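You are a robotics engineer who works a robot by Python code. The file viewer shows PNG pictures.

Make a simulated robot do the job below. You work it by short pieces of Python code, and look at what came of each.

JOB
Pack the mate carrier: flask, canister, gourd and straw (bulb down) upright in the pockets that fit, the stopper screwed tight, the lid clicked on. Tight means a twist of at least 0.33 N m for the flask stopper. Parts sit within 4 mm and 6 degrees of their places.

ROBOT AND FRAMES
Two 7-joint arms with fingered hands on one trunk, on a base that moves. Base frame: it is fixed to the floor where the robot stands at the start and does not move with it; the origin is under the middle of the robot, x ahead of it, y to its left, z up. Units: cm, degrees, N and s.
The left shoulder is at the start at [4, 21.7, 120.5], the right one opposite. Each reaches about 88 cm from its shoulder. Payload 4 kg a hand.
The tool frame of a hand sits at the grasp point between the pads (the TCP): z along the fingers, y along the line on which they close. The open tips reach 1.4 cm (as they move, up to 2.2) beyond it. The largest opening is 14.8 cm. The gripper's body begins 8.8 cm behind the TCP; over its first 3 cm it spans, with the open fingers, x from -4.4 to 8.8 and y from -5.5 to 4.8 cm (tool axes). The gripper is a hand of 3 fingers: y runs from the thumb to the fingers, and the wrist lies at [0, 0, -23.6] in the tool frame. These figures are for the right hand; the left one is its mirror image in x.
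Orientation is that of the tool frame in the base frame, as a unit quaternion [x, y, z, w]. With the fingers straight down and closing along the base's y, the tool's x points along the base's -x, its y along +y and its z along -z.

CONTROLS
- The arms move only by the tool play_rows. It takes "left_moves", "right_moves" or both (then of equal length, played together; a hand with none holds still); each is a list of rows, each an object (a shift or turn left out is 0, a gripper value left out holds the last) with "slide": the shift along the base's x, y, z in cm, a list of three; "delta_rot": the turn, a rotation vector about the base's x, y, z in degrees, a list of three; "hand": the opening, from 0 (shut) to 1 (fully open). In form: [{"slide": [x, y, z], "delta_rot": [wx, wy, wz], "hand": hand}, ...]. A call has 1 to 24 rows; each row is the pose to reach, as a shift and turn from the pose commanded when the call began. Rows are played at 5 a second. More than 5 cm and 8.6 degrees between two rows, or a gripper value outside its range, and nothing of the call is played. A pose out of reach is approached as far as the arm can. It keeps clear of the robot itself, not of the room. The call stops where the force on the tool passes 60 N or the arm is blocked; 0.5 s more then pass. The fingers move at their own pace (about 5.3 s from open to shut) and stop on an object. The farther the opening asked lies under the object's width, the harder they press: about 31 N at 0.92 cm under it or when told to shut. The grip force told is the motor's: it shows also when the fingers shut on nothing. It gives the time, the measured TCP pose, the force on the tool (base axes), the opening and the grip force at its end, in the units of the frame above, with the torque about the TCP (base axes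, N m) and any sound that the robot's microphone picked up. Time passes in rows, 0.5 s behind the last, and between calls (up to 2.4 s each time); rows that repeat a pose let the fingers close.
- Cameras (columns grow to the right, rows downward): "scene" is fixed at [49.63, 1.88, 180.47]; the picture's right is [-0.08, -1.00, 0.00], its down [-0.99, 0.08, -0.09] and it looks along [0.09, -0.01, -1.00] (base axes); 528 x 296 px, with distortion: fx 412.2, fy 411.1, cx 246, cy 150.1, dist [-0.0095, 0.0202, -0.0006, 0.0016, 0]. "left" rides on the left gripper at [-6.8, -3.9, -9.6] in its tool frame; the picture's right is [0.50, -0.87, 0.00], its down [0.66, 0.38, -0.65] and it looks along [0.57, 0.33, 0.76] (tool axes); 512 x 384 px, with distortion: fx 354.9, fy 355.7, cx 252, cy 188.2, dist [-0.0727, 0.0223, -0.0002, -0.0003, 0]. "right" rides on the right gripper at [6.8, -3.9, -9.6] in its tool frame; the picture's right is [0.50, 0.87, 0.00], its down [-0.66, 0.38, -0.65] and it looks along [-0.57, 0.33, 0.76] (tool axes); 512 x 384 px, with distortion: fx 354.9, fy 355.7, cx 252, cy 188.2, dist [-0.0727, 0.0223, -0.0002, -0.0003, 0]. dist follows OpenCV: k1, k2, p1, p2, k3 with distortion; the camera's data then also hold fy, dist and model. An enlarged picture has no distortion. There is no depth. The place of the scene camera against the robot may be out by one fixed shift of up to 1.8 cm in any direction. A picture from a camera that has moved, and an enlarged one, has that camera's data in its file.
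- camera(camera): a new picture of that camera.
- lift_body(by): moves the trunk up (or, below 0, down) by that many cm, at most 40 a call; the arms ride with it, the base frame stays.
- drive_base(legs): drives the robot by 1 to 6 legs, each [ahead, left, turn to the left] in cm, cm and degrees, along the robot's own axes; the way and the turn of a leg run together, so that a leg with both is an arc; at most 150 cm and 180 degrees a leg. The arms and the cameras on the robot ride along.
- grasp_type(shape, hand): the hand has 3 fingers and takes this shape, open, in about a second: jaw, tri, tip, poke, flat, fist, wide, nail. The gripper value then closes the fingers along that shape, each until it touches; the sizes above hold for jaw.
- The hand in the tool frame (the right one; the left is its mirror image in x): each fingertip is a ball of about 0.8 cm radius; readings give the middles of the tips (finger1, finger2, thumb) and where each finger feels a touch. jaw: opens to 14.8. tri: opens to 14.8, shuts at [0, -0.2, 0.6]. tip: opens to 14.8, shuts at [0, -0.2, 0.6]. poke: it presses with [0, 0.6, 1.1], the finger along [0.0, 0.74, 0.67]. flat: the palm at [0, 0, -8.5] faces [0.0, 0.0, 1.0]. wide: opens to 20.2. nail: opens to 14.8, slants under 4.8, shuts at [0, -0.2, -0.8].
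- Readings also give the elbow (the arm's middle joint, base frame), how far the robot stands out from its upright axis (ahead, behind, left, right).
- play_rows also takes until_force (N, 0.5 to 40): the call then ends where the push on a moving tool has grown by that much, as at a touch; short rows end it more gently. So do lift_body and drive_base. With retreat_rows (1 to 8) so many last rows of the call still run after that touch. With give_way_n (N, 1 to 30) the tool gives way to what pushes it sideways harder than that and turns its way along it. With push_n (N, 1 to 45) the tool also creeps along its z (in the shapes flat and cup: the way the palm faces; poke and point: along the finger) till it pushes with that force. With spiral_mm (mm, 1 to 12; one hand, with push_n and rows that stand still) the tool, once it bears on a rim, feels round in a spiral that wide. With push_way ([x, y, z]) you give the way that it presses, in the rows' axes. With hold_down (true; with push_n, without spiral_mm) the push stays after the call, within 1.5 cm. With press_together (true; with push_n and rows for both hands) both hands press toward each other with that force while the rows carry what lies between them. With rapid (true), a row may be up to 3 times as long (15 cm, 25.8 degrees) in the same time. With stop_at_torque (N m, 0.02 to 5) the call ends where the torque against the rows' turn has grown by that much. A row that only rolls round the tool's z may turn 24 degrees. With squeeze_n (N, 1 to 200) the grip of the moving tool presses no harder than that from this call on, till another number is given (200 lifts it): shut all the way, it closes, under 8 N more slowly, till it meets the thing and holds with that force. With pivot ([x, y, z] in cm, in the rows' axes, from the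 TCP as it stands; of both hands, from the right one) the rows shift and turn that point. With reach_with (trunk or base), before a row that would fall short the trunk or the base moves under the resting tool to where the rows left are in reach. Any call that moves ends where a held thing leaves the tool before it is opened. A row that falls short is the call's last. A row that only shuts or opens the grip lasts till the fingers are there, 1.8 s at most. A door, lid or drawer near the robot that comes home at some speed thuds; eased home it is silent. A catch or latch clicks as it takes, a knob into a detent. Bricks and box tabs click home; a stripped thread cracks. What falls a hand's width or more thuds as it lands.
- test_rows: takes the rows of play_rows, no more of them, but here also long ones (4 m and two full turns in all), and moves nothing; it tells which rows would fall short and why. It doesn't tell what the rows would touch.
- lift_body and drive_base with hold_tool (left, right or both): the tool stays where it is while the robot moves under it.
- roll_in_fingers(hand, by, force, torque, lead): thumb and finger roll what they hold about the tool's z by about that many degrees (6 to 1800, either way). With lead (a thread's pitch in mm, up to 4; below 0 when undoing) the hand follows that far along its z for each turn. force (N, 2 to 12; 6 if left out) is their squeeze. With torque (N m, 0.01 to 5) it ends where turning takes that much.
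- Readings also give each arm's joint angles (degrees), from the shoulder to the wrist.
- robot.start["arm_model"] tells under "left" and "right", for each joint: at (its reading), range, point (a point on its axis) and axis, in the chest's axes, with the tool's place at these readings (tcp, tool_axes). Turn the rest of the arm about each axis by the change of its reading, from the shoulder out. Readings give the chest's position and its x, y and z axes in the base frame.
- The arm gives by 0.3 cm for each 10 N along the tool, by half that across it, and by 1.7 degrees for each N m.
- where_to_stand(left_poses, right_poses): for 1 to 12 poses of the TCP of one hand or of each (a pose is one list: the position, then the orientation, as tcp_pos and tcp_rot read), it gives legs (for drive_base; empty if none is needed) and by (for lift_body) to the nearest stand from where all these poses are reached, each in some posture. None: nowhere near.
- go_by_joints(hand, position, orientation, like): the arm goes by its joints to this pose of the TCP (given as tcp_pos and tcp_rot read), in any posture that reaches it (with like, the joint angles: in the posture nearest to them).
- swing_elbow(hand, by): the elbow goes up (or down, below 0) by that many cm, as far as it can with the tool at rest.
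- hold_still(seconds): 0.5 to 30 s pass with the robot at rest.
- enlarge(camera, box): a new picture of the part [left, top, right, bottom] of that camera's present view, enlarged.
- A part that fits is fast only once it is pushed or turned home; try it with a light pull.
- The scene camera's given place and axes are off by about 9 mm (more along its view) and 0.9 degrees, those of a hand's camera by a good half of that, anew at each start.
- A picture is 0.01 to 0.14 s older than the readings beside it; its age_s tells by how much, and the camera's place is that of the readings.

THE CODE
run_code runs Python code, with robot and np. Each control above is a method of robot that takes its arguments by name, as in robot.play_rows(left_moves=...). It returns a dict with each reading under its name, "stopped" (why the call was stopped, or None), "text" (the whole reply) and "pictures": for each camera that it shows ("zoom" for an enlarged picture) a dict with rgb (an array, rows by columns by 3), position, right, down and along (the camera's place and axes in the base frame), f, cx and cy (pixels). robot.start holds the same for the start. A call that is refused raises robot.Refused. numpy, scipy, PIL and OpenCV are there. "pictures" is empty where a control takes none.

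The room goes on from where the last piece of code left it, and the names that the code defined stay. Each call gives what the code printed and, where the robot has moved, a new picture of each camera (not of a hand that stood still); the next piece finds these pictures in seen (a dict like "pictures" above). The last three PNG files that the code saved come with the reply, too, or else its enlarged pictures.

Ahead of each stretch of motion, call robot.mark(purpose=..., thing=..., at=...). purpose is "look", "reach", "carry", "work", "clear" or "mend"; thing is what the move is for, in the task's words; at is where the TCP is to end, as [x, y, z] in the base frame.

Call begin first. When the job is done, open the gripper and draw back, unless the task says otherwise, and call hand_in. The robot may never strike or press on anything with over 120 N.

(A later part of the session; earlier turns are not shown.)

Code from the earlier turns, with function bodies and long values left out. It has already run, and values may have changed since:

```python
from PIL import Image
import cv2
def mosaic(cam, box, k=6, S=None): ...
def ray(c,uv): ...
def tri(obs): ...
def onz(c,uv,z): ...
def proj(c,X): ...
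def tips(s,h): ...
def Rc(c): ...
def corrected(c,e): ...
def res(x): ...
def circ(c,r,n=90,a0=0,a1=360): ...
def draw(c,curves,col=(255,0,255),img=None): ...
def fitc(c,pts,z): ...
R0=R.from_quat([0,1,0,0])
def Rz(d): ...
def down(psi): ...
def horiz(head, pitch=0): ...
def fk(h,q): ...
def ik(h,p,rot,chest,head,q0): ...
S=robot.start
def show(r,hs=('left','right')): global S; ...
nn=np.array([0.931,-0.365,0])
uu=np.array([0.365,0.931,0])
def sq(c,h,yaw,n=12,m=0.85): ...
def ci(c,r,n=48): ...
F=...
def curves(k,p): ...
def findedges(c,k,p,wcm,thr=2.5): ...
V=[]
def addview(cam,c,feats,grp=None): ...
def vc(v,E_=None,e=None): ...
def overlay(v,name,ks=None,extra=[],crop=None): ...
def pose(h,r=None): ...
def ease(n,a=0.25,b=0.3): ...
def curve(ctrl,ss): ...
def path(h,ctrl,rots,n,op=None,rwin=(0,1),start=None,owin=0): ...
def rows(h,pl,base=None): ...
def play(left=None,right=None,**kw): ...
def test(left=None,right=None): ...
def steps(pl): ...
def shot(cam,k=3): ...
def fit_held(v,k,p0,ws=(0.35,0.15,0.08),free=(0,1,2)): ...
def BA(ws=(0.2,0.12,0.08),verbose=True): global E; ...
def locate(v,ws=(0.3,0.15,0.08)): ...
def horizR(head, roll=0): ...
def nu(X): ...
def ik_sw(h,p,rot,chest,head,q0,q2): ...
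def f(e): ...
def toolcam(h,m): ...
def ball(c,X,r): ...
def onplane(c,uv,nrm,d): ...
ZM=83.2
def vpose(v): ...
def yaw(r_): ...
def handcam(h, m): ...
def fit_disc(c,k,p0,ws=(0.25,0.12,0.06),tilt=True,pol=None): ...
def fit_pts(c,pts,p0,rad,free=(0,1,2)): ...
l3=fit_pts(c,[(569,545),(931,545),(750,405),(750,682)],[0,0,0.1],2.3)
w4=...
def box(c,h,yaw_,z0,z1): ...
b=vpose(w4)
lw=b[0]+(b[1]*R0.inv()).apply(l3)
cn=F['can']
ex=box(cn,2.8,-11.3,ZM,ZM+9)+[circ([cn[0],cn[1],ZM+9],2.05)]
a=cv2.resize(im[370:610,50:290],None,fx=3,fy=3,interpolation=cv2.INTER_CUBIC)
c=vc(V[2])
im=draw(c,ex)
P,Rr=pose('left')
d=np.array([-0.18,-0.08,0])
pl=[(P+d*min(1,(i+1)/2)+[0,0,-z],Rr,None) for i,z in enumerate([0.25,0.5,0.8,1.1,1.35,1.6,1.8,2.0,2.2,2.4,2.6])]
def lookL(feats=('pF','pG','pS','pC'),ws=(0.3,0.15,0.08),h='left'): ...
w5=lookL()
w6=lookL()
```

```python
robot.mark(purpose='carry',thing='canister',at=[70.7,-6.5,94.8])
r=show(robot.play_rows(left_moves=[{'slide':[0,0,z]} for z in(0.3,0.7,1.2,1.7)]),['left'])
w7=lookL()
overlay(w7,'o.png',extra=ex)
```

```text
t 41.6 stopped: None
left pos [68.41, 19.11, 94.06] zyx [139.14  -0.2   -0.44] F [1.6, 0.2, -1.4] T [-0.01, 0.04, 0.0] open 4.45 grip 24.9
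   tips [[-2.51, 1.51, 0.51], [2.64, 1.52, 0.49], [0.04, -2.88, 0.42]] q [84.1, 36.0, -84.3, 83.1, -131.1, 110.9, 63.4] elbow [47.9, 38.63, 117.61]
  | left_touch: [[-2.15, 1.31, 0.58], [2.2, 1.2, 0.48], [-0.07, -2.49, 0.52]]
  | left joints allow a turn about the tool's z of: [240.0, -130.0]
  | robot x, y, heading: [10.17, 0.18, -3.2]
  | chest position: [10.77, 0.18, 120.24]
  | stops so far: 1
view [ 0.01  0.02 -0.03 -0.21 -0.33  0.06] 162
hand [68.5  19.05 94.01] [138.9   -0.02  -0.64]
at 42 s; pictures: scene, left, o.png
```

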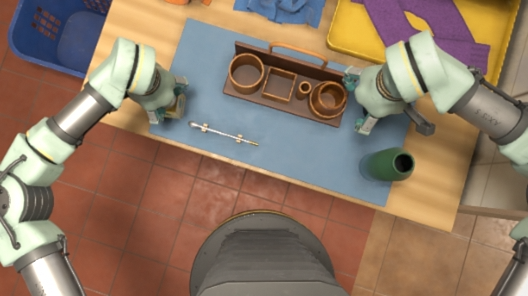

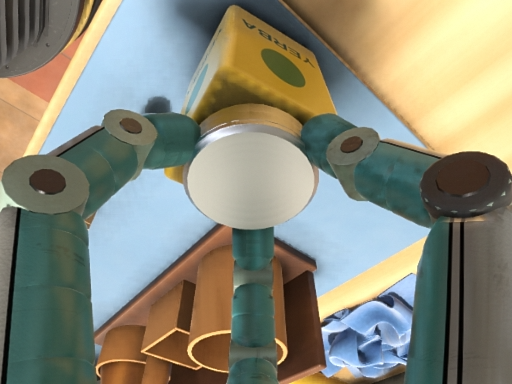

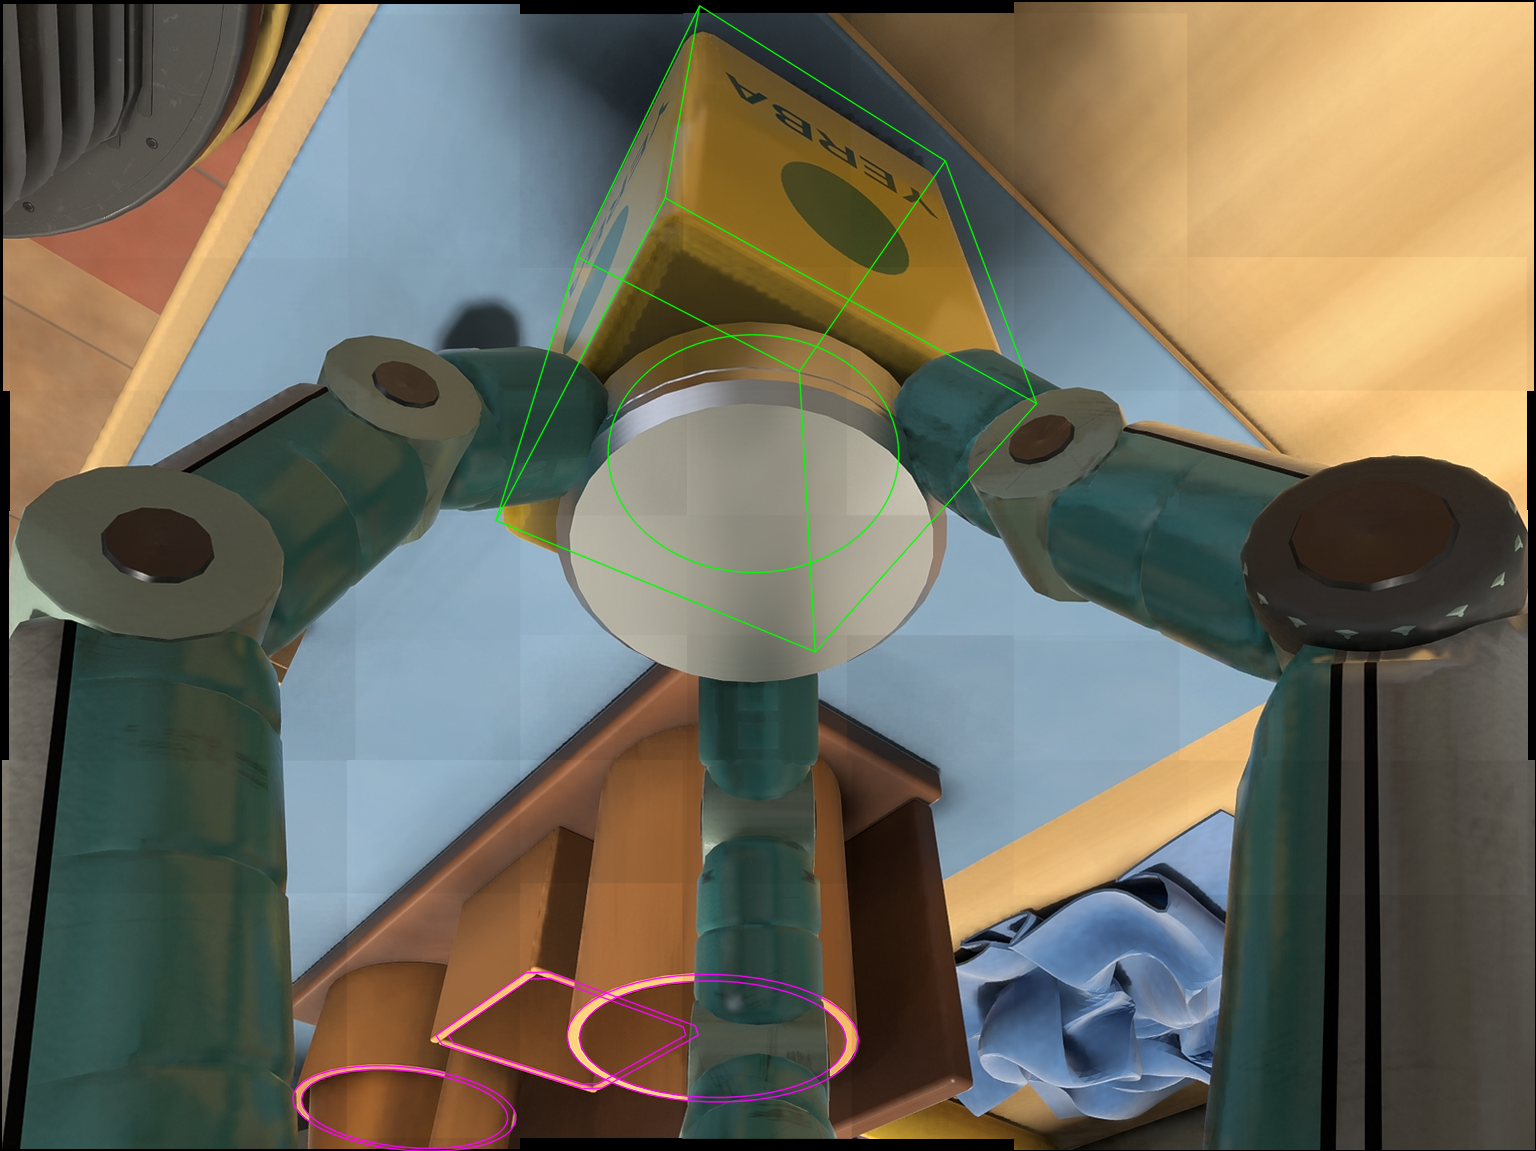

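```python
V.append(w7)
pc=F['pC'];b5=vpose(w5)
CH_={}
canR=b5[1].inv()*Rz(-11.3)                      # canister axes in tool
canB=b5[1].inv().apply(np.r_[cn[:2],ZM]-b5[0])   # bottom centre in tool
print(canB)
Rt=Rz(pc[5])*canR.inv();T=np.r_[pc[:2],pc[2]+0.8]-Rt.apply(canB);print(T,yaw(Rt))
P,Rr=pose('left')
pl=path('left',[[P[0],P[1]-0.3,105.5],[T[0],T[1],106.5],[T[0],T[1],103],T],Rt,20);pl+=[pl[-1]]
print(np.array([p[0] for p in pl]));test(left=pl)
```

```text
[ 0.   -0.01 10.56]
[ 70.68  -6.41 100.73] [128.94   0.12  -0.55]
[[ 68.41  19.09  94.58]
 [ 68.42  19.01  95.57]
 [ 68.43  18.79  97.02]
 [ 68.47  18.27  98.89]
 [ 68.56  17.24 100.97]
 [ 68.69  15.72 102.77]
 [ 68.86  13.81 104.15]
 [ 69.05  11.65 105.09]
 [ 69.26   9.37 105.67]
 [ 69.47   7.03 105.95]
 [ 69.68   4.67 106.05]
 [ 69.89   2.31 106.1 ]
 [ 70.1   -0.04 106.1 ]
 [ 70.32  -2.4  106.01]
 [ 70.52  -4.71 105.73]
 [ 70.68  -6.4  104.83]
 [ 70.68  -6.41 103.22]
 [ 70.68  -6.41 101.99]
 [ 70.68  -6.41 101.16]
 [ 70.68  -6.41 100.73]
 [ 70.68  -6.41 100.73]]
every row is in reach
left fingertips at the last pose, as now bent (base frame): [[67.9, -5.5, 100.3], [71.1, -9.4, 100.3], [72.8, -4.7, 100.2]]
at 42 s; pictures: scene
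```

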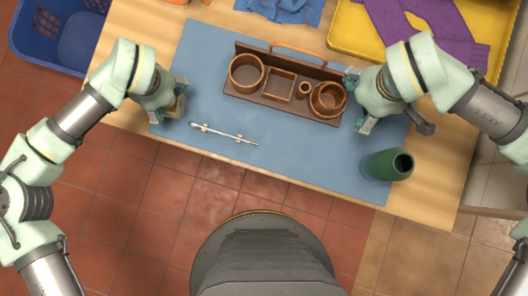

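```python
r=play(left=pl)
w8=lookL(feats=('pC','pG','pS','gourd2','flask','stop','pF'))
def canpose(w):
    b=vpose(w);return b[0]+b[1].apply(canB),b[1]*canR
B,Rb=canpose(w8);print(B,Rb.as_euler('zyx',degrees=True))
ex2=[Rb.apply(q)+B for q in box([0,0],2.75,0,0,9)]
overlay(w8,'o.png',extra=ex2)
z=robot.enlarge(camera='right',box=[230,110,430,260])
```

```text
t 46.8 stopped: None
left pos [70.68, -6.44, 100.73] zyx [129.33  -0.05  -0.15] F [-0.1, 0.0, -2.0] T [0.02, 0.0, 0.01] open 4.45 grip 25.2
   tips [[-2.51, 1.51, 0.51], [2.56, 1.42, 0.56], [0.04, -2.88, 0.42]] q [93.8, -2.8, -88.4, 47.9, -125.9, 114.1, 55.8] elbow [51.1, 14.57, 122.95]
  | left_touch: [[-2.04, 1.32, 0.52], [2.19, 1.24, 0.47], [0.0, -2.52, 0.46]]
  | left joints allow a turn about the tool's z of: [230.0, -130.0]
  | robot x, y, heading: [10.16, 0.19, -3.2]
  | chest position: [10.84, -0.08, 120.28]
  | stops so far: 1
view [-0.01  0.13 -0.08 -0.37 -0.3   0.1 ] 160
hand [ 70.63  -6.32 100.78] [128.91   0.01  -0.59]
[70.64 -6.43 90.22] [-21.33  -0.11  -0.05]
at 47 s; pictures: scene, left, o.png
```

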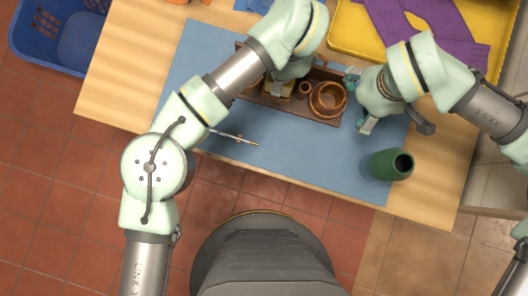

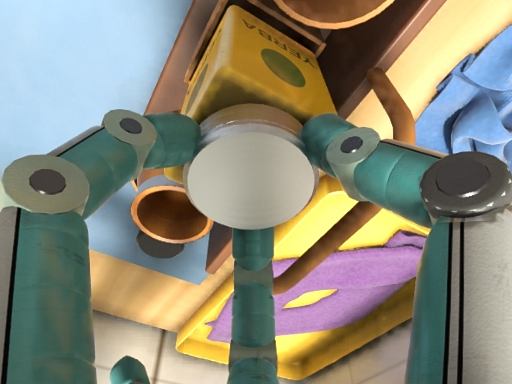

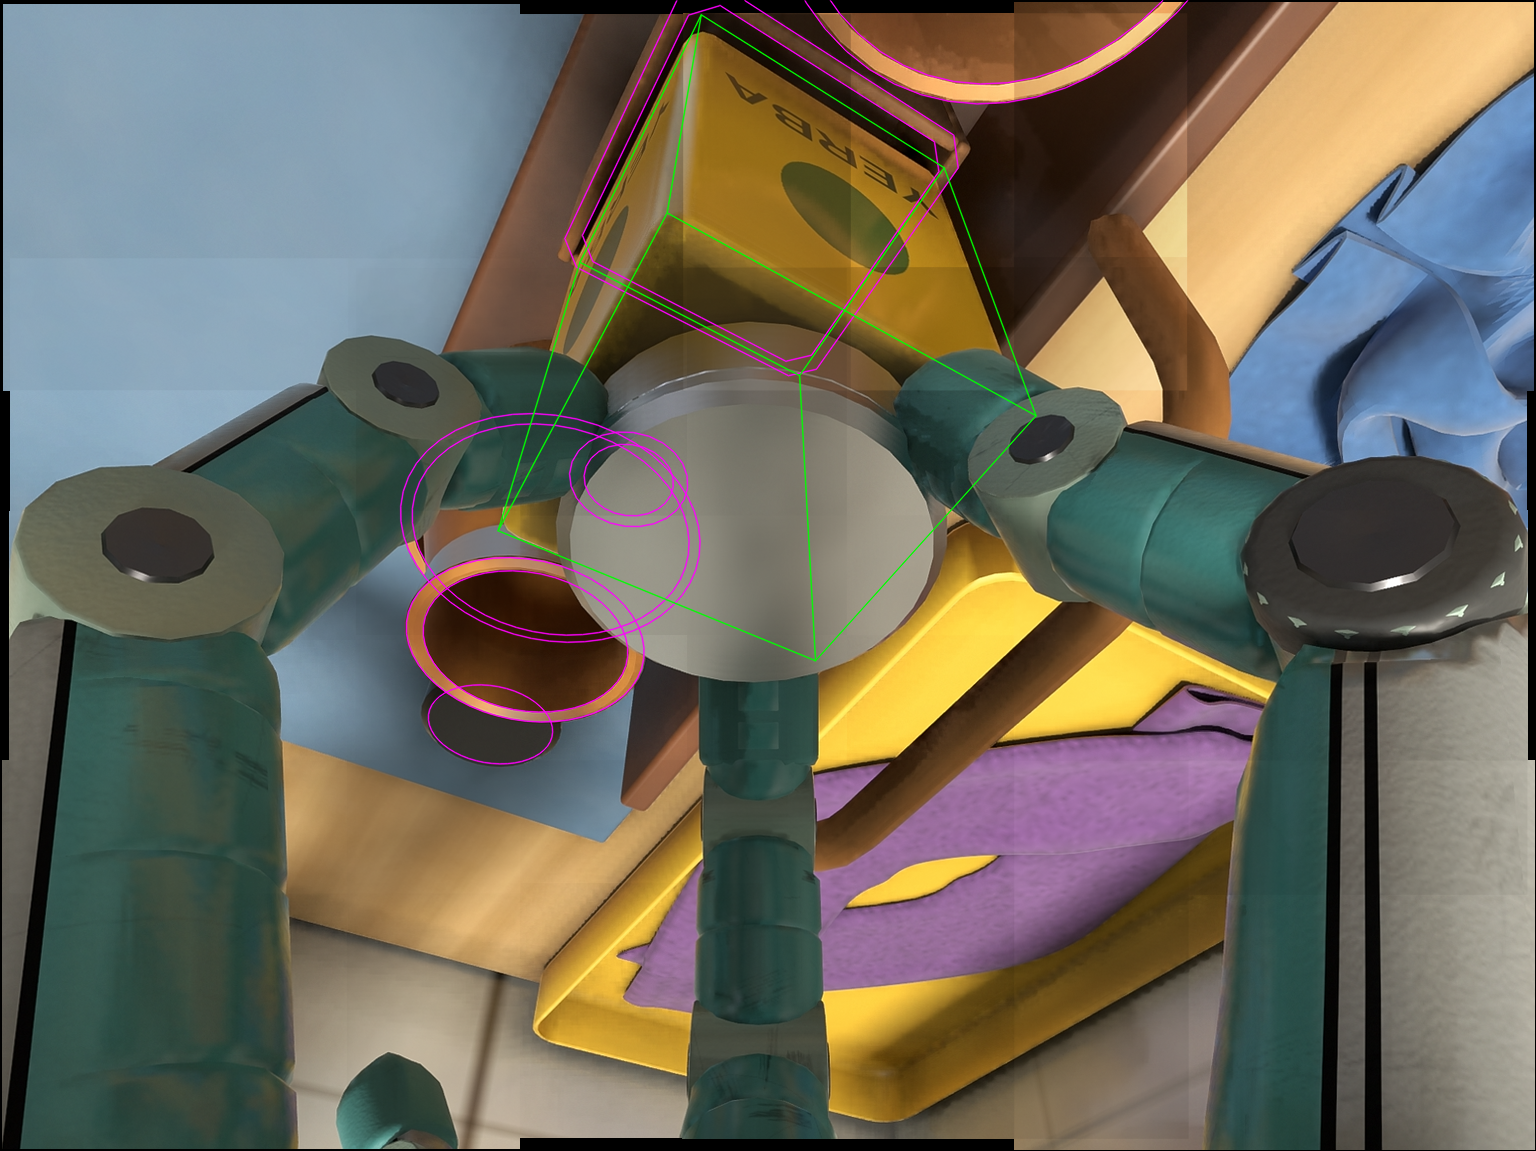

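```python
V.append(w8)
P,Rr=pose('left')
pl=[(P+[0.05,0.02,-z],Rr,None) for z in [0.35,0.75,1.15,1.6,2.1,2.6,3.1,3.6,4.1,4.6,5.1,5.5,5.8,6.05,6.3,6.5]]
r=play(left=pl,until_force=4)
w9=lookL(feats=('pC','pG','gourd2','pF'))
B,Rb=canpose(w9);print(B,Rb.as_euler('zyx',degrees=True))
overlay(w9,'o.png',extra=[Rb.apply(q)+B for q in box([0,0],2.75,0,0,9)])
```

```text
t 50.6 stopped: stopped in row 16 (left hand): the force on the tool changed by as much as was asked; the commanded pose now lies on the row's line, as far along as the tool got
left pos [70.7, -6.39, 94.92] zyx [129.33  -0.1   -0.05] F [0.4, -0.3, -1.5] T [0.01, -0.07, 0.0] open 4.48 grip 25.0
   tips [[-2.56, 1.38, 0.45], [2.53, 1.52, 0.48], [0.04, -2.88, 0.42]] q [86.9, -2.7, -86.2, 48.1, -130.7, 110.1, 57.8] elbow [51.41, 14.66, 118.78]
  | left_touch: [[-2.14, 1.29, 0.53], [2.26, 1.27, 0.56], [-0.12, -2.47, 0.5]]
  | left joints allow a turn about the tool's z of: [230.0, -130.0]
  | robot x, y, heading: [10.16, 0.19, -3.2]
  | chest position: [10.83, -0.1, 120.33]
  | stops so far: 1
  | stopped in row 16 (left hand): the force on the tool changed by as much as was asked; the commanded pose now lies on the row's line, as far along as the tool got
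view [ 0.01 -0.04 -0.15 -0.01 -0.33  0.19] 207
hand [70.74 -6.33 94.93] [128.94  -0.    -0.29]
[70.75 -6.38 84.37] [-21.3   -0.13   0.26]
at 51 s; pictures: scene, left, o.png
```

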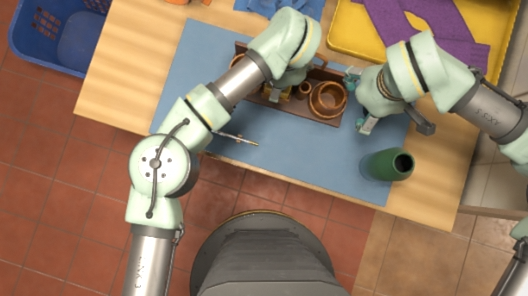

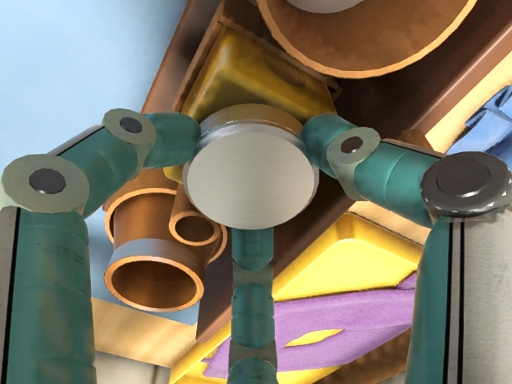

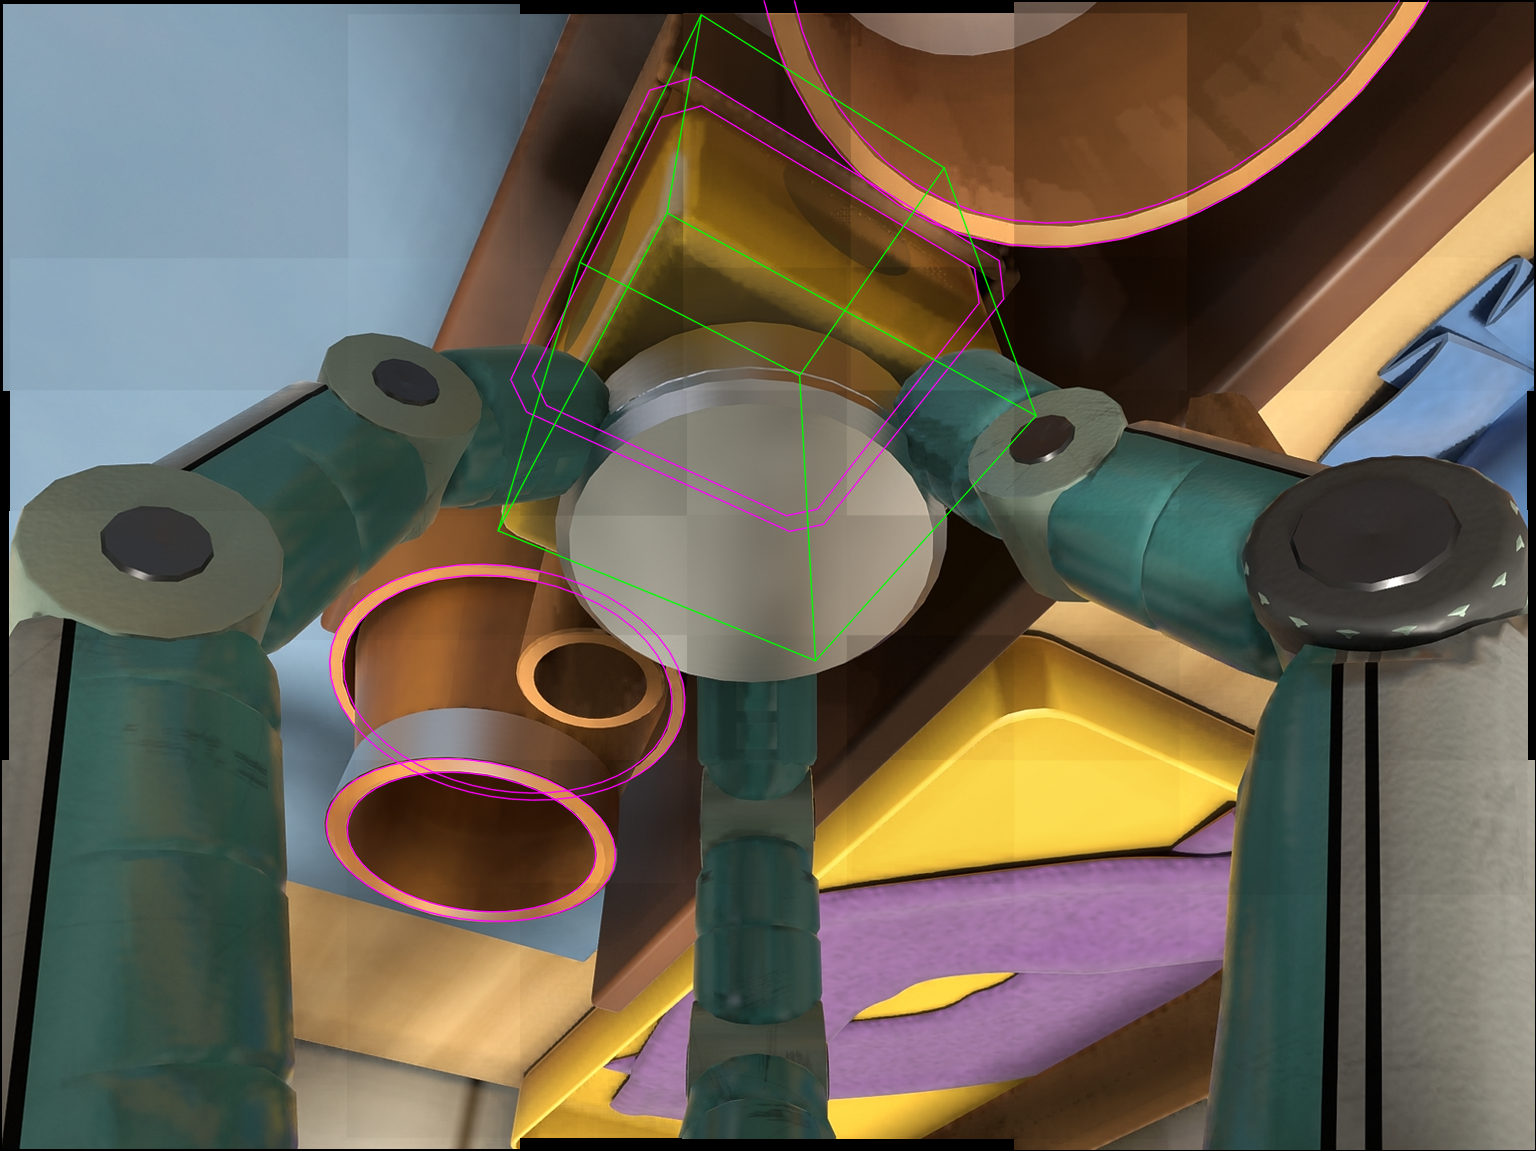

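```python
V.append(w9)
fl=F['flask'][:3].copy();st=F['stop'][:3].copy()
def W(n_,u_,z=0): return n_*nn+u_*uu+np.array([0,0,z])
def rep(h,p,rot,chest,hd,q,q2,tag=''):
    q,e=ik_sw(h,p,rot,chest,hd,np.array(q,float),q2);pts=fk(h,q)[2]
    print('  ',tag,q.round(0),round(e,2),'elb',nu(Rz(hd).apply(pts[3])+chest),'wr',nu(Rz(hd).apply(pts[5])+chest),pts[5].round(0));return q
for n_,u_,hd in((9.5,6,-45),(10,10,-50),(12,12,-45),(8,10,-60)):
    chest=W(n_+.5,u_,120.4);print(n_,u_,hd,chest)
    q=[85,10,-85,70,-130,110,100]
    rep('left',[64,-28.9,85.5],down(170),chest,hd,q,-85,'stop')
    rep('left',[50.3,-27.4,106],down(170),chest,hd,q,-85,'ftop')
    rep('left',[73.5,.75,115],down(-120),chest,hd,q,-88,'pF')
    q=rep('left',[60.5,6.6,86],down(-111.6),chest,hd,q,-85,'straw')
    for head in(-30,-60):
        for q2 in(-80,-60,-40): rep('left',[68.6,-11.7,100],horiz(head),chest,hd,[30,40,-60,120,-170,40,-100],q2,'pS %d'%head)
    for head in(0,15):
        for back in(0,8):
            rot=horizR(head);p=np.r_[fl[:2],92.5]-rot.apply([0,0,0.6+back])
            rep('right',p,rot,chest,hd,[0,15,-10,120,-110,40,-150],-10,'hold %d %d'%(head,back))
```

```text
9.5 6 -45 [ 11.5    1.94 120.4 ]
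   stop [  76.   22.  -85.   68. -134.  102.  138.] 0.0 elb [ 57.4  21.1 112.3] wr [ 70.1  -3.5 109.1] [ 59.  15. -11.]
   ftop [  98.   22.  -85.   96. -123.  120.  159.] 0.0 elb [ 57.9  20.5 125.7] wr [ 56.8  -7.1 129.6] [48.  7.  9.]
   pF [ 112.   64.  -88.   91. -138.  146.  166.] 0.0 elb [ 50.4  46.2 127.8] wr [ 68.1  27.5 138.6] [45. 43. 18.]
   straw [  72.  -13.  -85.  253. -104.  105.  435.] 0.0 elb [ 48.    0.9 110.1] wr [ 53.9  28.2 109.6] [ 31.  38. -11.]
   pS -30 [  41.   57.  -80.  134. -256.  111.  -31.] 0.0 elb [ 47.3  45.2 104.2] wr [ 44.8  17.7 100. ] [ 27.  25. -20.]
   pS -30 [  26.   54.  -60.  134. -253.  101.  -35.] 0.0 elb [ 43.7  45.6 100.1] wr [ 44.8  17.7 100. ] [ 27.  25. -20.]
   pS -30 [  11.   47.  -40.  134. -247.   88.  -41.] 0.0 elb [38.9 44.5 95.1] wr [ 44.8  17.7 100. ] [ 27.  25. -20.]
   pS -60 [  40.   76.  -80.  127. -251.   54.   17.] 0.0 elb [ 43.   53.1 112.1] wr [ 49.7  28.8 100. ] [ 27.  37. -20.]
   pS -60 [  24.   75.  -60.  127. -248.   48.   14.] 0.0 elb [ 41.4  53.6 110. ] wr [ 49.7  28.8 100. ] [ 27.  37. -20.]
   pS -60 [   8.   71.  -40.  127. -400.  -41.  210.] 0.0 elb [ 39.3  53.7 107.1] wr [ 49.7  28.8 100. ] [ 27.  37. -20.]
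   hold 0 0 [  -4.  -13.  -10.  114. -142.   53. -163.] 0.0 elb [ 8.8 -7.6 84.9] wr [ 34.3 -15.9  92.5] [ 31. -10. -28.]
   hold 0 8 [ -12.   -2.  -10.  125. -135.   50. -158.] 0.0 elb [  1.2 -11.7  84.2] wr [ 26.9 -18.9  92.5] [ 25. -16. -28.]
   hold 15 0 [   5.   -4.  -10.  107. -128.   64. -169.] 0.0 elb [ 11.4 -14.9  84.5] wr [ 37.4 -21.5  92.5] [ 36. -14. -28.]
   hold 15 8 [  -1.    9.  -10.  116. -117.   59. -165.] 0.0 elb [  4.7 -21.3  84.3] wr [ 31.  -26.2  92.5] [ 32. -21. -28.]
10 10 -50 [ 13.43   5.48 120.4 ]
   stop [  76.   24.  -85.   68. -133.  102.  143.] 0.0 elb [ 59.2  22.  112.3] wr [ 70.1  -3.5 109.1] [ 59.  17. -11.]
   ftop [  98.   22.  -85.   94. -123.  120.  162.] 0.0 elb [ 59.5  20.4 125.6] wr [ 56.8  -7.1 129.6] [49.  7.  9.]
   pF [ 113.   67.  -88.   96. -137.  147.  173.] 0.0 elb [ 53.1  48.3 127.4] wr [ 68.1  27.5 138.6] [42. 43. 18.]
   straw [  62.   80.  -85.  133. -136.   92.  236.] 0.0 elb [ 48.   54.6 116.6] wr [ 53.9  28.2 109.6] [ 29.  37. -11.]
   pS -30 [  40.   55.  -80.  136. -264.  123.  -40.] 0.0 elb [ 51.   44.7 103.1] wr [ 44.8  17.7 100. ] [ 26.  23. -20.]
   pS -30 [  25.   52.  -60.  136. -259.  110.  -43.] 0.0 elb [47.1 45.5 98.8] wr [ 44.8  17.7 100. ] [ 26.  23. -20.]
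   pS -30 [  10.   44.  -40.  136. -253.   96.  -47.] 0.0 elb [41.8 44.7 93.7] wr [ 44.8  17.7 100. ] [ 26.  23. -20.]
   pS -60 [  38.   76.  -80.  131. -251.   64.    9.] 0.0 elb [ 47.3  54.1 111.6] wr [ 49.7  28.8 100. ] [ 25.  35. -20.]
   pS -60 [  21.   74.  -60.  131. -247.   58.    6.] 0.0 elb [ 45.6  54.8 109.6] wr [ 49.7  28.8 100. ] [ 25.  35. -20.]
   pS -60 [   5.   70.  -40.  131. -242.   51.    1.] 0.0 elb [ 43.3  55.2 106.7] wr [ 49.7  28.8 100. ] [ 25.  35. -20.]
   hold 0 0 [   0.  -10.  -10.  110. -137.   56. -164.] 0.0 elb [ 9.4 -6.2 84.6] wr [ 34.3 -15.9  92.5] [ 33. -11. -28.]
   hold 0 8 [  -7.    2.  -10.  121. -130.   53. -159.] 0.0 elb [  1.7 -10.5  83.9] wr [ 26.9 -18.9  92.5] [ 28. -17. -28.]
   hold 15 0 [   9.   -3.  -10.  102. -124.   68. -173.] 0.0 elb [ 11.9 -12.9  85. ] wr [ 37.4 -21.5  92.5] [ 39. -15. -28.]
   hold 15 8 [   4.   11.  -10.  110. -112.   64. -170.] 0.0 elb [  5.1 -18.8  84.8] wr [ 31.  -26.2  92.5] [ 35. -22. -28.]
12 12 -45 [ 16.02   6.61 120.4 ]
   stop [  76.   14.  -85.   63. -135.  103.  142.] 0.0 elb [ 59.   21.9 112. ] wr [ 70.1  -3.5 109.1] [ 59.   9. -11.]
   ftop [  98.   12.  -85.   89. -123.  119.  162.] 0.0 elb [ 59.2  20.5 125.9] wr [ 56.8  -7.1 129.6] [48.  0.  9.]
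   pF [ 112.   59.  -88.   97. -130.  141.  182.] 0.0 elb [ 54.4  49.7 128.7] wr [ 68.1  27.5 138.6] [45. 37. 18.]
   straw [  64.   70.  -85.  134. -140.   99.  238.] 0.0 elb [ 50.3  55.5 114.2] wr [ 53.9  28.2 109.6] [ 31.  31. -11.]
   pS -30 [  41.   45.  -80.  134. -265.  123.  -46.] 0.0 elb [ 51.1  44.9 100.1] wr [ 44.8  17.7 100. ] [ 27.  18. -20.]
   pS -30 [  26.   41.  -60.  134. -260.  107.  -49.] 0.0 elb [46.1 45.1 95. ] wr [ 44.8  17.7 100. ] [ 27.  18. -20.]
   pS -30 [  12.   32.  -40.  134. -252.   90.  -54.] 0.0 elb [39.5 43.  89.6] wr [ 44.8  17.7 100. ] [ 27.  18. -20.]
   pS -60 [  41.   67.  -80.  132. -245.   63.   -1.] 0.0 elb [ 48.   55.5 108.1] wr [ 49.7  28.8 100. ] [ 27.  30. -20.]
   pS -60 [  25.   65.  -60.  132. -239.   56.   -6.] 0.0 elb [ 45.4  56.  104.9] wr [ 49.7  28.8 100. ] [ 27.  30. -20.]
   pS -60 [  10.   59.  -40.  132. -229.   47.  -16.] 0.0 elb [ 42.   55.7 100.7] wr [ 49.7  28.8 100. ] [ 27.  30. -20.]
   hold 0 0 [  -2.    1.  -10.  116. -133.   48. -155.] 0.0 elb [ 8.5 -9.7 83.9] wr [ 34.3 -15.9  92.5] [ 31. -17. -28.]
   hold 0 8 [ -11.   14.  -10.  126. -123.   40. -150.] 0.0 elb [  0.2 -15.3  85. ] wr [ 26.9 -18.9  92.5] [ 26. -23. -28.]
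   hold 15 0 [   5.    8.  -10.  108. -116.   60. -167.] 0.0 elb [ 11.1 -16.   84.7] wr [ 37.4 -21.5  92.5] [ 36. -21. -28.]
   hold 15 8 [  -1.   23.  -10.  114. -100.   52. -167.] 0.0 elb [  3.9 -22.7  86.5] wr [ 31.  -26.2  92.5] [ 32. -28. -28.]
8 10 -60 [ 11.56   6.21 120.4 ]
   stop [  75.   39.  -85.   76. -131.  100.  146.] 0.0 elb [ 60.5  22.4 113. ] wr [ 70.1  -3.5 109.1] [ 57.  28. -11.]
   ftop [  98.   36.  -85.  101. -124.  122.  164.] 0.0 elb [ 60.8  20.2 125.1] wr [ 56.8  -7.1 129.6] [48. 17.  9.]
   pF [ 117.   79.  -88.   98. -154.  163.  157.] 0.0 elb [ 53.4  47.  125.1] wr [ 68.1  27.5 138.6] [36. 51. 18.]
   straw [  56.   94.  -85.  135. -132.   81.  239.] 0.0 elb [ 47.8  53.2 120.6] wr [ 53.9  28.2 109.6] [ 24.  43. -11.]
   pS -30 [  36.   67.  -80.  138. -269.  131.  -37.] 0.0 elb [ 53.2  43.4 107. ] wr [ 44.8  17.7 100. ] [ 24.  29. -20.]
   pS -30 [  20.   64.  -60.  138. -265.  121.  -38.] 0.0 elb [ 50.5  44.7 103.9] wr [ 44.8  17.7 100. ] [ 24.  29. -20.]
   pS -30 [   5.   58.  -40.  138. -260.  109.  -40.] 0.0 elb [46.7 45.5 99.9] wr [ 44.8  17.7 100. ] [ 24.  29. -20.]
   pS -60 [  30.   87.  -80.  132. -260.   74.   17.] 0.0 elb [ 49.6  51.3 116.6] wr [ 49.7  28.8 100. ] [ 20.  40. -20.]
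   pS -60 [  11.   87.  -60.  132. -260.   72.   16.] 0.0 elb [ 49.2  51.6 116.2] wr [ 49.7  28.8 100. ] [ 20.  40. -20.]
   pS -60 [  -8.   86.  -40.  132. -259.   70.   16.] 0.0 elb [ 48.6  52.1 115.5] wr [ 49.7  28.8 100. ] [ 20.  40. -20.]
   hold 0 0 [   5.  -21.  -10.   99. -141.   65. -177.] 0.0 elb [10.7 -2.1 86.9] wr [ 34.3 -15.9  92.5] [ 36.  -4. -28.]
   hold 0 8 [  -1.  -11.  -10.  112. -136.   68. -172.] 0.0 elb [ 4.1 -4.7 84.7] wr [ 26.9 -18.9  92.5] [ 32. -11. -28.]
   hold 15 0 [  15.  -15.  -10.   90. -132.   78. -183.] 0.0 elb [13.  -8.9 87.2] wr [ 37.4 -21.5  92.5] [ 42.  -7. -28.]
   hold 15 8 [  11.   -3.  -10.   99. -123.   79. -179.] 0.0 elb [  7.2 -13.3  85.3] wr [ 31.  -26.2  92.5] [ 40. -14. -28.]
at 51 s; pictures: none, as the robot has not moved
```

```python
def hand_spheres(h,p,rot,rt):
    sg=1 if h=='right' else -1;L=[]
    kn=np.interp(rt,[0.8,3,4.25,8.2],[4.7,5.6,6.1,7.4]);dj=np.interp(rt,[0.8,4.25,8.2],[2.7,5.55,8.6])
    for a in(270,30,150):
        d=np.array([np.cos(np.radians(a)),np.sin(np.radians(a)),0])
        for r_,z,s_ in((rt,.6,.9),(dj,-1.4,1.2),((dj+kn)/2,-3,1.2),(kn,-4.7,1.35),((kn+3.8)/2,-7,1.3)):L.append((d*r_+[0,0,z],s_))
    L+=[(np.array([7.3*sg,-4.2,-10.5]),2.2),(np.array([0,0,-11.5]),5),(np.array([0,0,-15]),4.5),(np.array([0,0,-19]),4.7),(np.array([0,0,-23.6]),5.8)]
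    return [(p+rot.apply(a),b) for a,b in L]
def arm_spheres(h,q,chest,hd,rt):
    p,rot,pts=fk(h,q);Z=Rz(hd);p=Z.apply(p)+chest;rot=Z*rot;pts=Z.apply(np.array(pts))+chest
    L=hand_spheres(h,p,rot,rt)
    for t in np.linspace(0,1,6): L+=[(pts[3]*(1-t)+pts[5]*t,5.5 if t==0 else 4.5),(pts[1]*(1-t)+pts[3]*t,5)]
    return L,p,rot,pts
def dbox(X,lo,hi):
    x=np.array([X@nn,X@uu,X[2]]);d=np.maximum(np.array(lo)-x,x-np.array(hi));return np.linalg.norm(np.maximum(d,0))+min(d.max(),0)
def dcyl(X,c,r_,z1):
    d=np.array([np.linalg.norm(X[:2]-c[:2])-r_,X[2]-z1]);return np.linalg.norm(np.maximum(d,0))+min(d.max(),0)
OBS={'wall':lambda X:dbox(X,[51,-45,0],[200,-30.5,250]),'table':lambda X:dbox(X,[47.6,-29,78],[110,65,83.2]),
 'flask':lambda X:dcyl(X,fl,3.45,103.3),'carrier':lambda X:min(dbox(X,[64,3,83],[74.2,32,95.1]),dbox(X,[73,11,83],[74.2,25,101]))}
def clear(L): return {k:round(float(min(f(X)-r_ for X,r_ in L)),1) for k,f in OBS.items()}
chest=np.array([10.7,0,120.4]);hd=-3.3
q0=np.array(S['right_joint angles'])
for q1 in([-22,22,-10,132,-110,50,-40],):
    for t in np.linspace(0,1,11):
        q=q0*(1-t)+np.array(q1)*t;L,p,rot,pts=arm_spheres('right',q,chest,hd,4.1)
        print(round(t,1),nu(p),'dir',rot.apply([0,0,1]),'elb',nu(pts[3]),'wr',nu(pts[5]),clear(L))
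```

```text
0.0 [ 65.5   2.8 104.5] dir [ 0.01  0.   -1.  ] elb [ 55.5 -23.4 125.1] wr [ 65.3   2.6 128.1] {'wall': 1.6, 'table': 19.8, 'flask': 6.2, 'carrier': 6.5}
0.1 [61.4  7.3 98.9] dir [-0.04  0.16 -0.99] elb [ 56.  -22.6 118.9] wr [ 63.7   4.1 122.1] {'wall': 2.4, 'table': 13.6, 'flask': 3.6, 'carrier': 1.7}
0.2 [56.6 11.3 94.7] dir [-0.1   0.33 -0.94] elb [ 55.2 -22.1 112.6] wr [ 61.6   4.8 116.8] {'wall': 2.9, 'table': 8.9, 'flask': 2.7, 'carrier': 0.5}
0.3 [51.6 14.5 92.1] dir [-0.14  0.51 -0.85] elb [ 53.2 -22.1 106.4] wr [ 59.2   4.6 112.1] {'wall': 2.9, 'table': 6.1, 'flask': 1.0, 'carrier': 3.7}
0.4 [47.2 17.  90.8] dir [-0.16  0.67 -0.72] elb [ 50.  -22.6 100.7] wr [ 56.6   3.6 107.8] {'wall': 2.5, 'table': 5.0, 'flask': -2.8, 'carrier': 5.9}
0.5 [43.7 18.5 90.6] dir [-0.15  0.81 -0.57] elb [ 45.8 -23.4  95.6] wr [ 53.9   2.  104. ] {'wall': 3.3, 'table': 4.9, 'flask': -1.8, 'carrier': 7.8}
0.6 [41.4 19.  91. ] dir [-0.08  0.91 -0.41] elb [ 40.6 -24.6  91.5] wr [ 51.   -0.3 100.6] {'wall': 6.5, 'table': 3.8, 'flask': -0.3, 'carrier': 8.7}
0.7 [40.3 18.4 91.4] dir [ 0.04  0.96 -0.26] elb [ 34.7 -26.   88.5] wr [47.8 -3.1 97.6] {'wall': 11.4, 'table': 3.6, 'flask': 0.6, 'carrier': 11.6}
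0.8 [40.1 16.5 91.6] dir [ 0.19  0.97 -0.15] elb [ 28.2 -27.7  86.8] wr [44.3 -6.4 95.1] {'wall': 15.4, 'table': 3.8, 'flask': 3.3, 'carrier': 12.4}
0.9 [40.3 13.4 91.2] dir [ 0.36  0.93 -0.09] elb [ 21.4 -29.5  86.6] wr [ 40.4 -10.1  93.2] {'wall': 17.2, 'table': 4.3, 'flask': 7.4, 'carrier': 13.4}
1.0 [40.5  9.2 90.5] dir [ 0.53  0.85 -0.07] elb [ 14.7 -31.2  87.7] wr [ 36.2 -13.9  92.2] {'wall': 16.4, 'table': 4.6, 'flask': 5.3, 'carrier': 15.9}
at 51 s; pictures: none, as the robot has not moved
```

```python
P,Rr=pose('left')
robot.mark(purpose='clear',thing='canister',at=[68.5,-5,104])
pl=[(P,Rr,5.8)]*2+path('left',[[P[0],P[1],98.5],[68.5,-5,104]],down(133),8,op=5.8)
r=play(left=pl)
w10=lookL(feats=('pC','pG','gourd2','pF','pS','stop'));V.append(w10)
F['lid2']=fit_held(w10,'lid',[70.72,-6.5,95.05,2.3],ws=(0.12,0.08,0.05))
overlay(w10,'o.png',ks=w10['feats']+['lid2'])
chest=W(11.5,7.5,120.4);hd=-40
P,Rr=pose('right');q0=rep('right',P,Rr,chest,hd,S['right_joint angles'],-89,'start')
rot=horizR(5,120);p=np.r_[fl[:2],93]-rot.apply([0,0,8])
for q2 in(-10,-25,-40):
    q1=rep('right',p,rot,chest,hd,[0,15,-10,120,-110,40,-40],q2,'pre')
for q2 in(-40,-60):
    q1=rep('right',p,rot,chest,hd,[0,35,-50,120,-70,-30,-60],q2,'pre neg')
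```

```text
t 53.6 stopped: None
left pos [68.41, -5.0, 103.88] zyx [132.97   0.39  -0.33] F [-0.3, 0.2, -0.4] T [0.0, -0.01, -0.01] open 5.82 grip 0.0
   tips [[-3.23, 1.84, 0.59], [3.27, 1.84, 0.55], [-0.02, -3.75, 0.57]] q [95.7, 2.1, -85.6, 58.3, -127.7, 119.2, 62.7] elbow [51.46, 17.61, 124.36]
  | left joints allow a turn about the tool's z of: [240.0, -120.0]
  | robot x, y, heading: [10.16, 0.19, -3.2]
  | chest position: [10.81, -0.08, 120.33]
  | stops so far: 1
view [-0.05 -0.03 -0.06 -0.05 -0.3   0.14] 257
hand [ 68.53  -4.94 103.93] [132.79   0.48  -0.3 ]
lid [70.69 -6.48 95.11  2.3 ] n 46 med 0.23
   start [  97.  -13.  -89.   51. -122.  115.   67.] 0.0 elb [ 44.2 -14.9 125.1] wr [ 65.9   2.6 127.5] [53. 13.  7.]
   pre [ -11.   12.  -10.  127. -126.   42.  -29.] 0.0 elb [  1.9 -19.6  84.7] wr [ 28.6 -21.2  93. ] [ 25. -22. -27.]
   pre [  -6.   27.  -25.  127. -138.   22.    1.] 0.0 elb [  2.3 -28.7  87.3] wr [ 28.6 -21.2  93. ] [ 25. -22. -27.]
   pre [   2.   38.  -40.  127. -187.   14.   60.] 0.0 elb [  4.5 -35.1  90.6] wr [ 28.6 -21.2  93. ] [ 25. -22. -27.]
   pre neg [   2.   38.  -40.  127.   -0.  -14. -113.] 0.0 elb [  4.5 -35.1  90.6] wr [ 28.6 -21.2  93. ] [ 25. -22. -27.]
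   pre neg [ 16.  46. -60. 127. -45. -24. -57.] 0.0 elb [  8.4 -40.4  94.8] wr [ 28.6 -21.2  93. ] [ 25. -22. -27.]
at 54 s; pictures: scene, left, o.png
```

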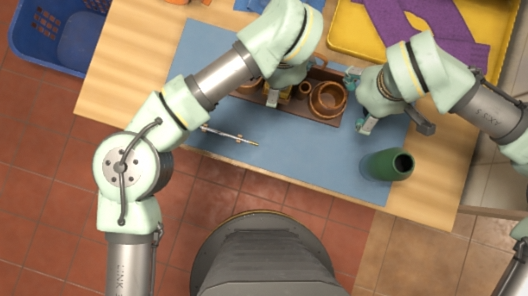

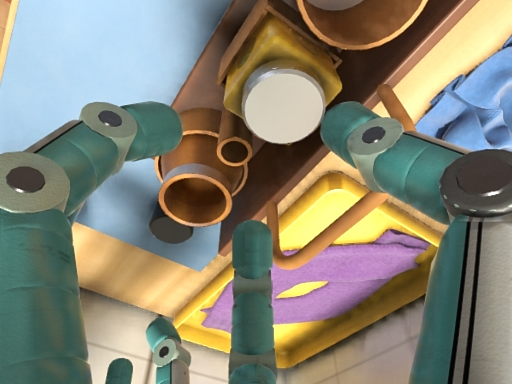

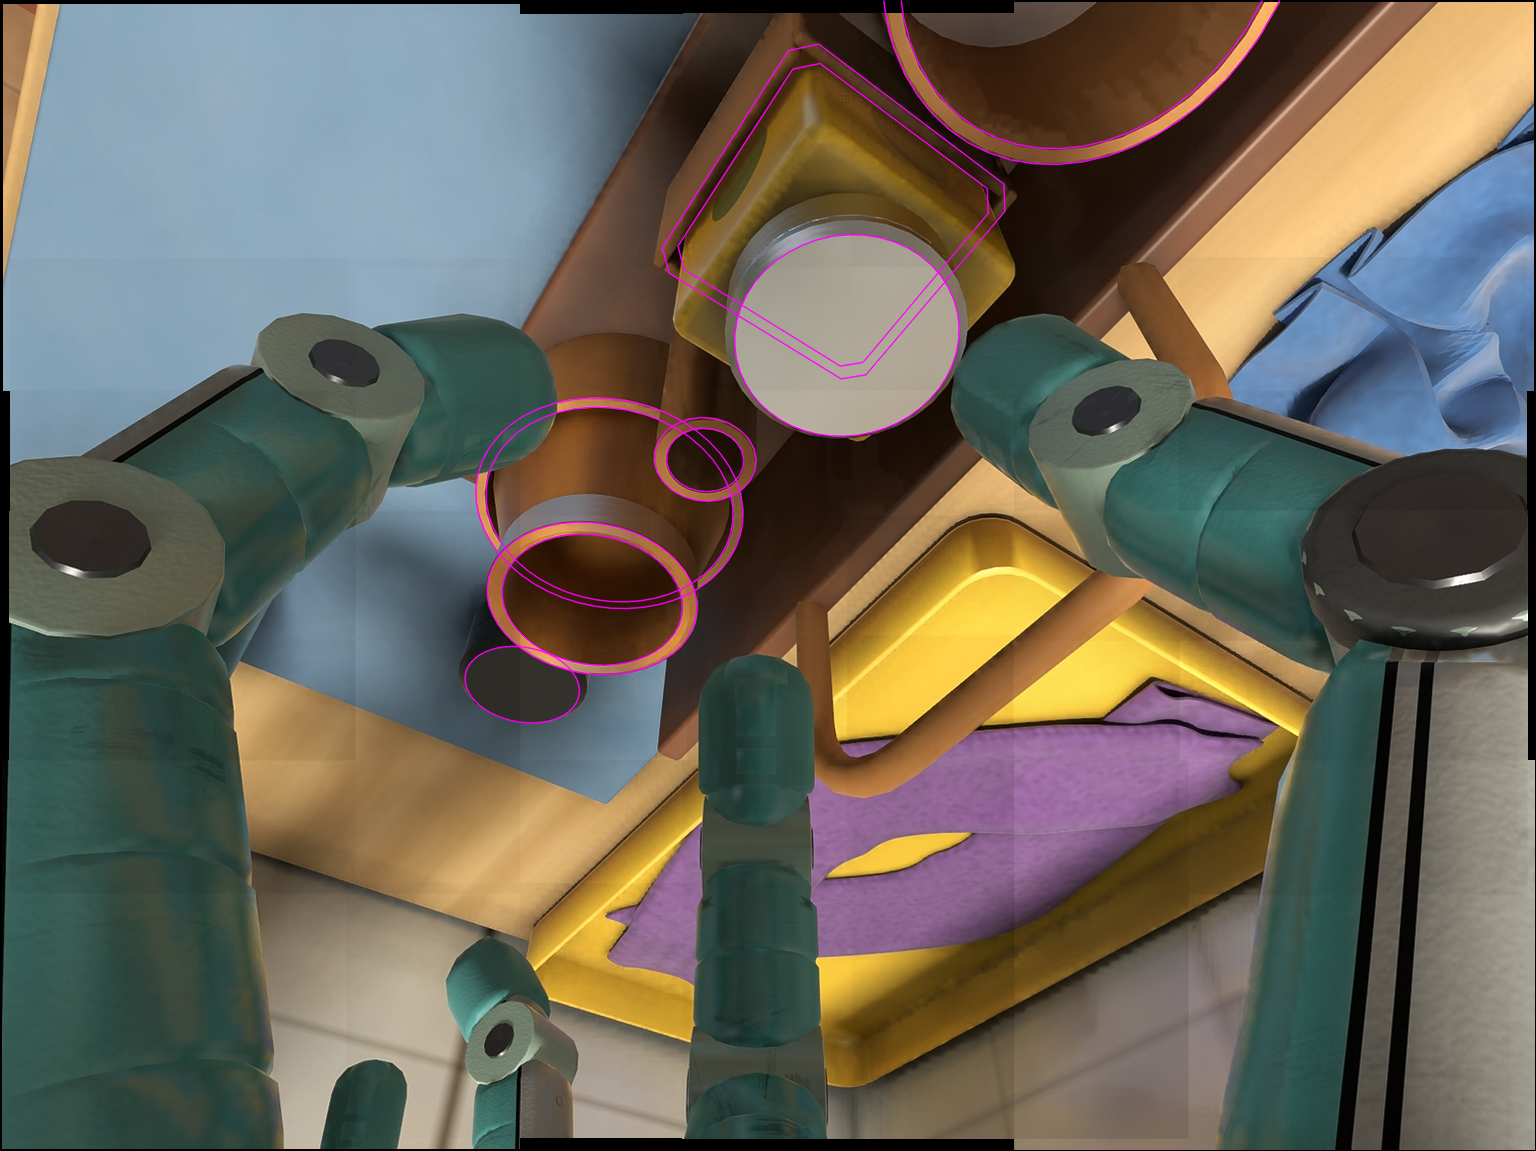

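```python
q1=rep('right',p,rot,chest,hd,[0,15,-10,120,-110,40,-40],-10,'pre')
for t in np.linspace(0,1,11):
    q=q0*(1-t)+np.array(q1)*t;L,p_,rot_,pts=arm_spheres('right',q,chest,hd,4.1)
    print(round(t,1),nu(p_),'dir',rot_.apply([0,0,1]),'elb',nu(pts[3]),'wr',nu(pts[5]),clear(L))
```

```text
pre [ -11.   12.  -10.  127. -126.   42.  -29.] 0.0 elb [  1.9 -19.6  84.7] wr [ 28.6 -21.2  93. ] [ 25. -22. -27.]
0.0 [ 66.    2.7 103.9] dir [ 0.  0. -1.] elb [ 44.2 -14.9 125.1] wr [ 65.9   2.6 127.5] {'wall': 11.5, 'table': 19.2, 'flask': 6.1, 'carrier': 5.9}
0.1 [63.7  7.3 98.5] dir [ 0.04  0.21 -0.98] elb [ 44.4 -16.6 118.9] wr [ 64.8   2.4 121.6] {'wall': 9.9, 'table': 13.1, 'flask': 3.0, 'carrier': 1.2}
0.2 [61.3 11.6 95.4] dir [ 0.09  0.42 -0.9 ] elb [ 43.5 -18.  112.6] wr [ 63.    1.6 116.7] {'wall': 9.1, 'table': 9.7, 'flask': 3.0, 'carrier': -1.8}
0.3 [59.4 14.9 94.2] dir [ 0.17  0.61 -0.78] elb [ 41.3 -19.  106.3] wr [ 60.8   0.1 112.5] {'wall': 9.5, 'table': 8.0, 'flask': 2.2, 'carrier': -1.9}
0.4 [58.2 16.4 94.3] dir [ 0.29  0.74 -0.61] elb [ 38.1 -19.8 100.5] wr [ 58.2  -2.2 108.7] {'wall': 11.3, 'table': 7.2, 'flask': -0.8, 'carrier': -0.8}
0.5 [57.8 15.9 94.8] dir [ 0.43  0.79 -0.43] elb [ 33.7 -20.2  95.2] wr [ 55.2  -5.2 105. ] {'wall': 13.9, 'table': 6.6, 'flask': -4.1, 'carrier': 0.0}
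0.6 [57.8 13.2 95.2] dir [ 0.59  0.76 -0.27] elb [ 28.5 -20.4  90.8] wr [ 51.4  -8.6 101.5] {'wall': 14.8, 'table': 6.1, 'flask': -3.6, 'carrier': 1.3}
0.7 [57.5  8.7 95. ] dir [ 0.74  0.66 -0.14] elb [ 22.4 -20.4  87.4] wr [ 46.8 -12.1  98.2] {'wall': 13.0, 'table': 5.1, 'flask': -2.3, 'carrier': 2.4}
0.8 [56.2  2.7 94.3] dir [ 0.87  0.49 -0.05] elb [ 15.8 -20.2  85.2] wr [ 41.4 -15.6  95.5] {'wall': 12.0, 'table': 4.0, 'flask': -2.1, 'carrier': 4.4}
0.9 [53.7 -4.  93.4] dir [ 0.96  0.29 -0.01] elb [  8.9 -19.9  84.3] wr [ 35.2 -18.6  93.7] {'wall': 11.4, 'table': 3.2, 'flask': -2.7, 'carrier': 11.0}
1.0 [ 49.7 -10.7  93. ] dir [1.   0.09 0.  ] elb [  1.9 -19.6  84.7] wr [ 28.6 -21.2  93. ] {'wall': 8.1, 'table': 3.3, 'flask': 3.3, 'carrier': 17.5}
at 54 s; pictures: none, as the robot has not moved
```

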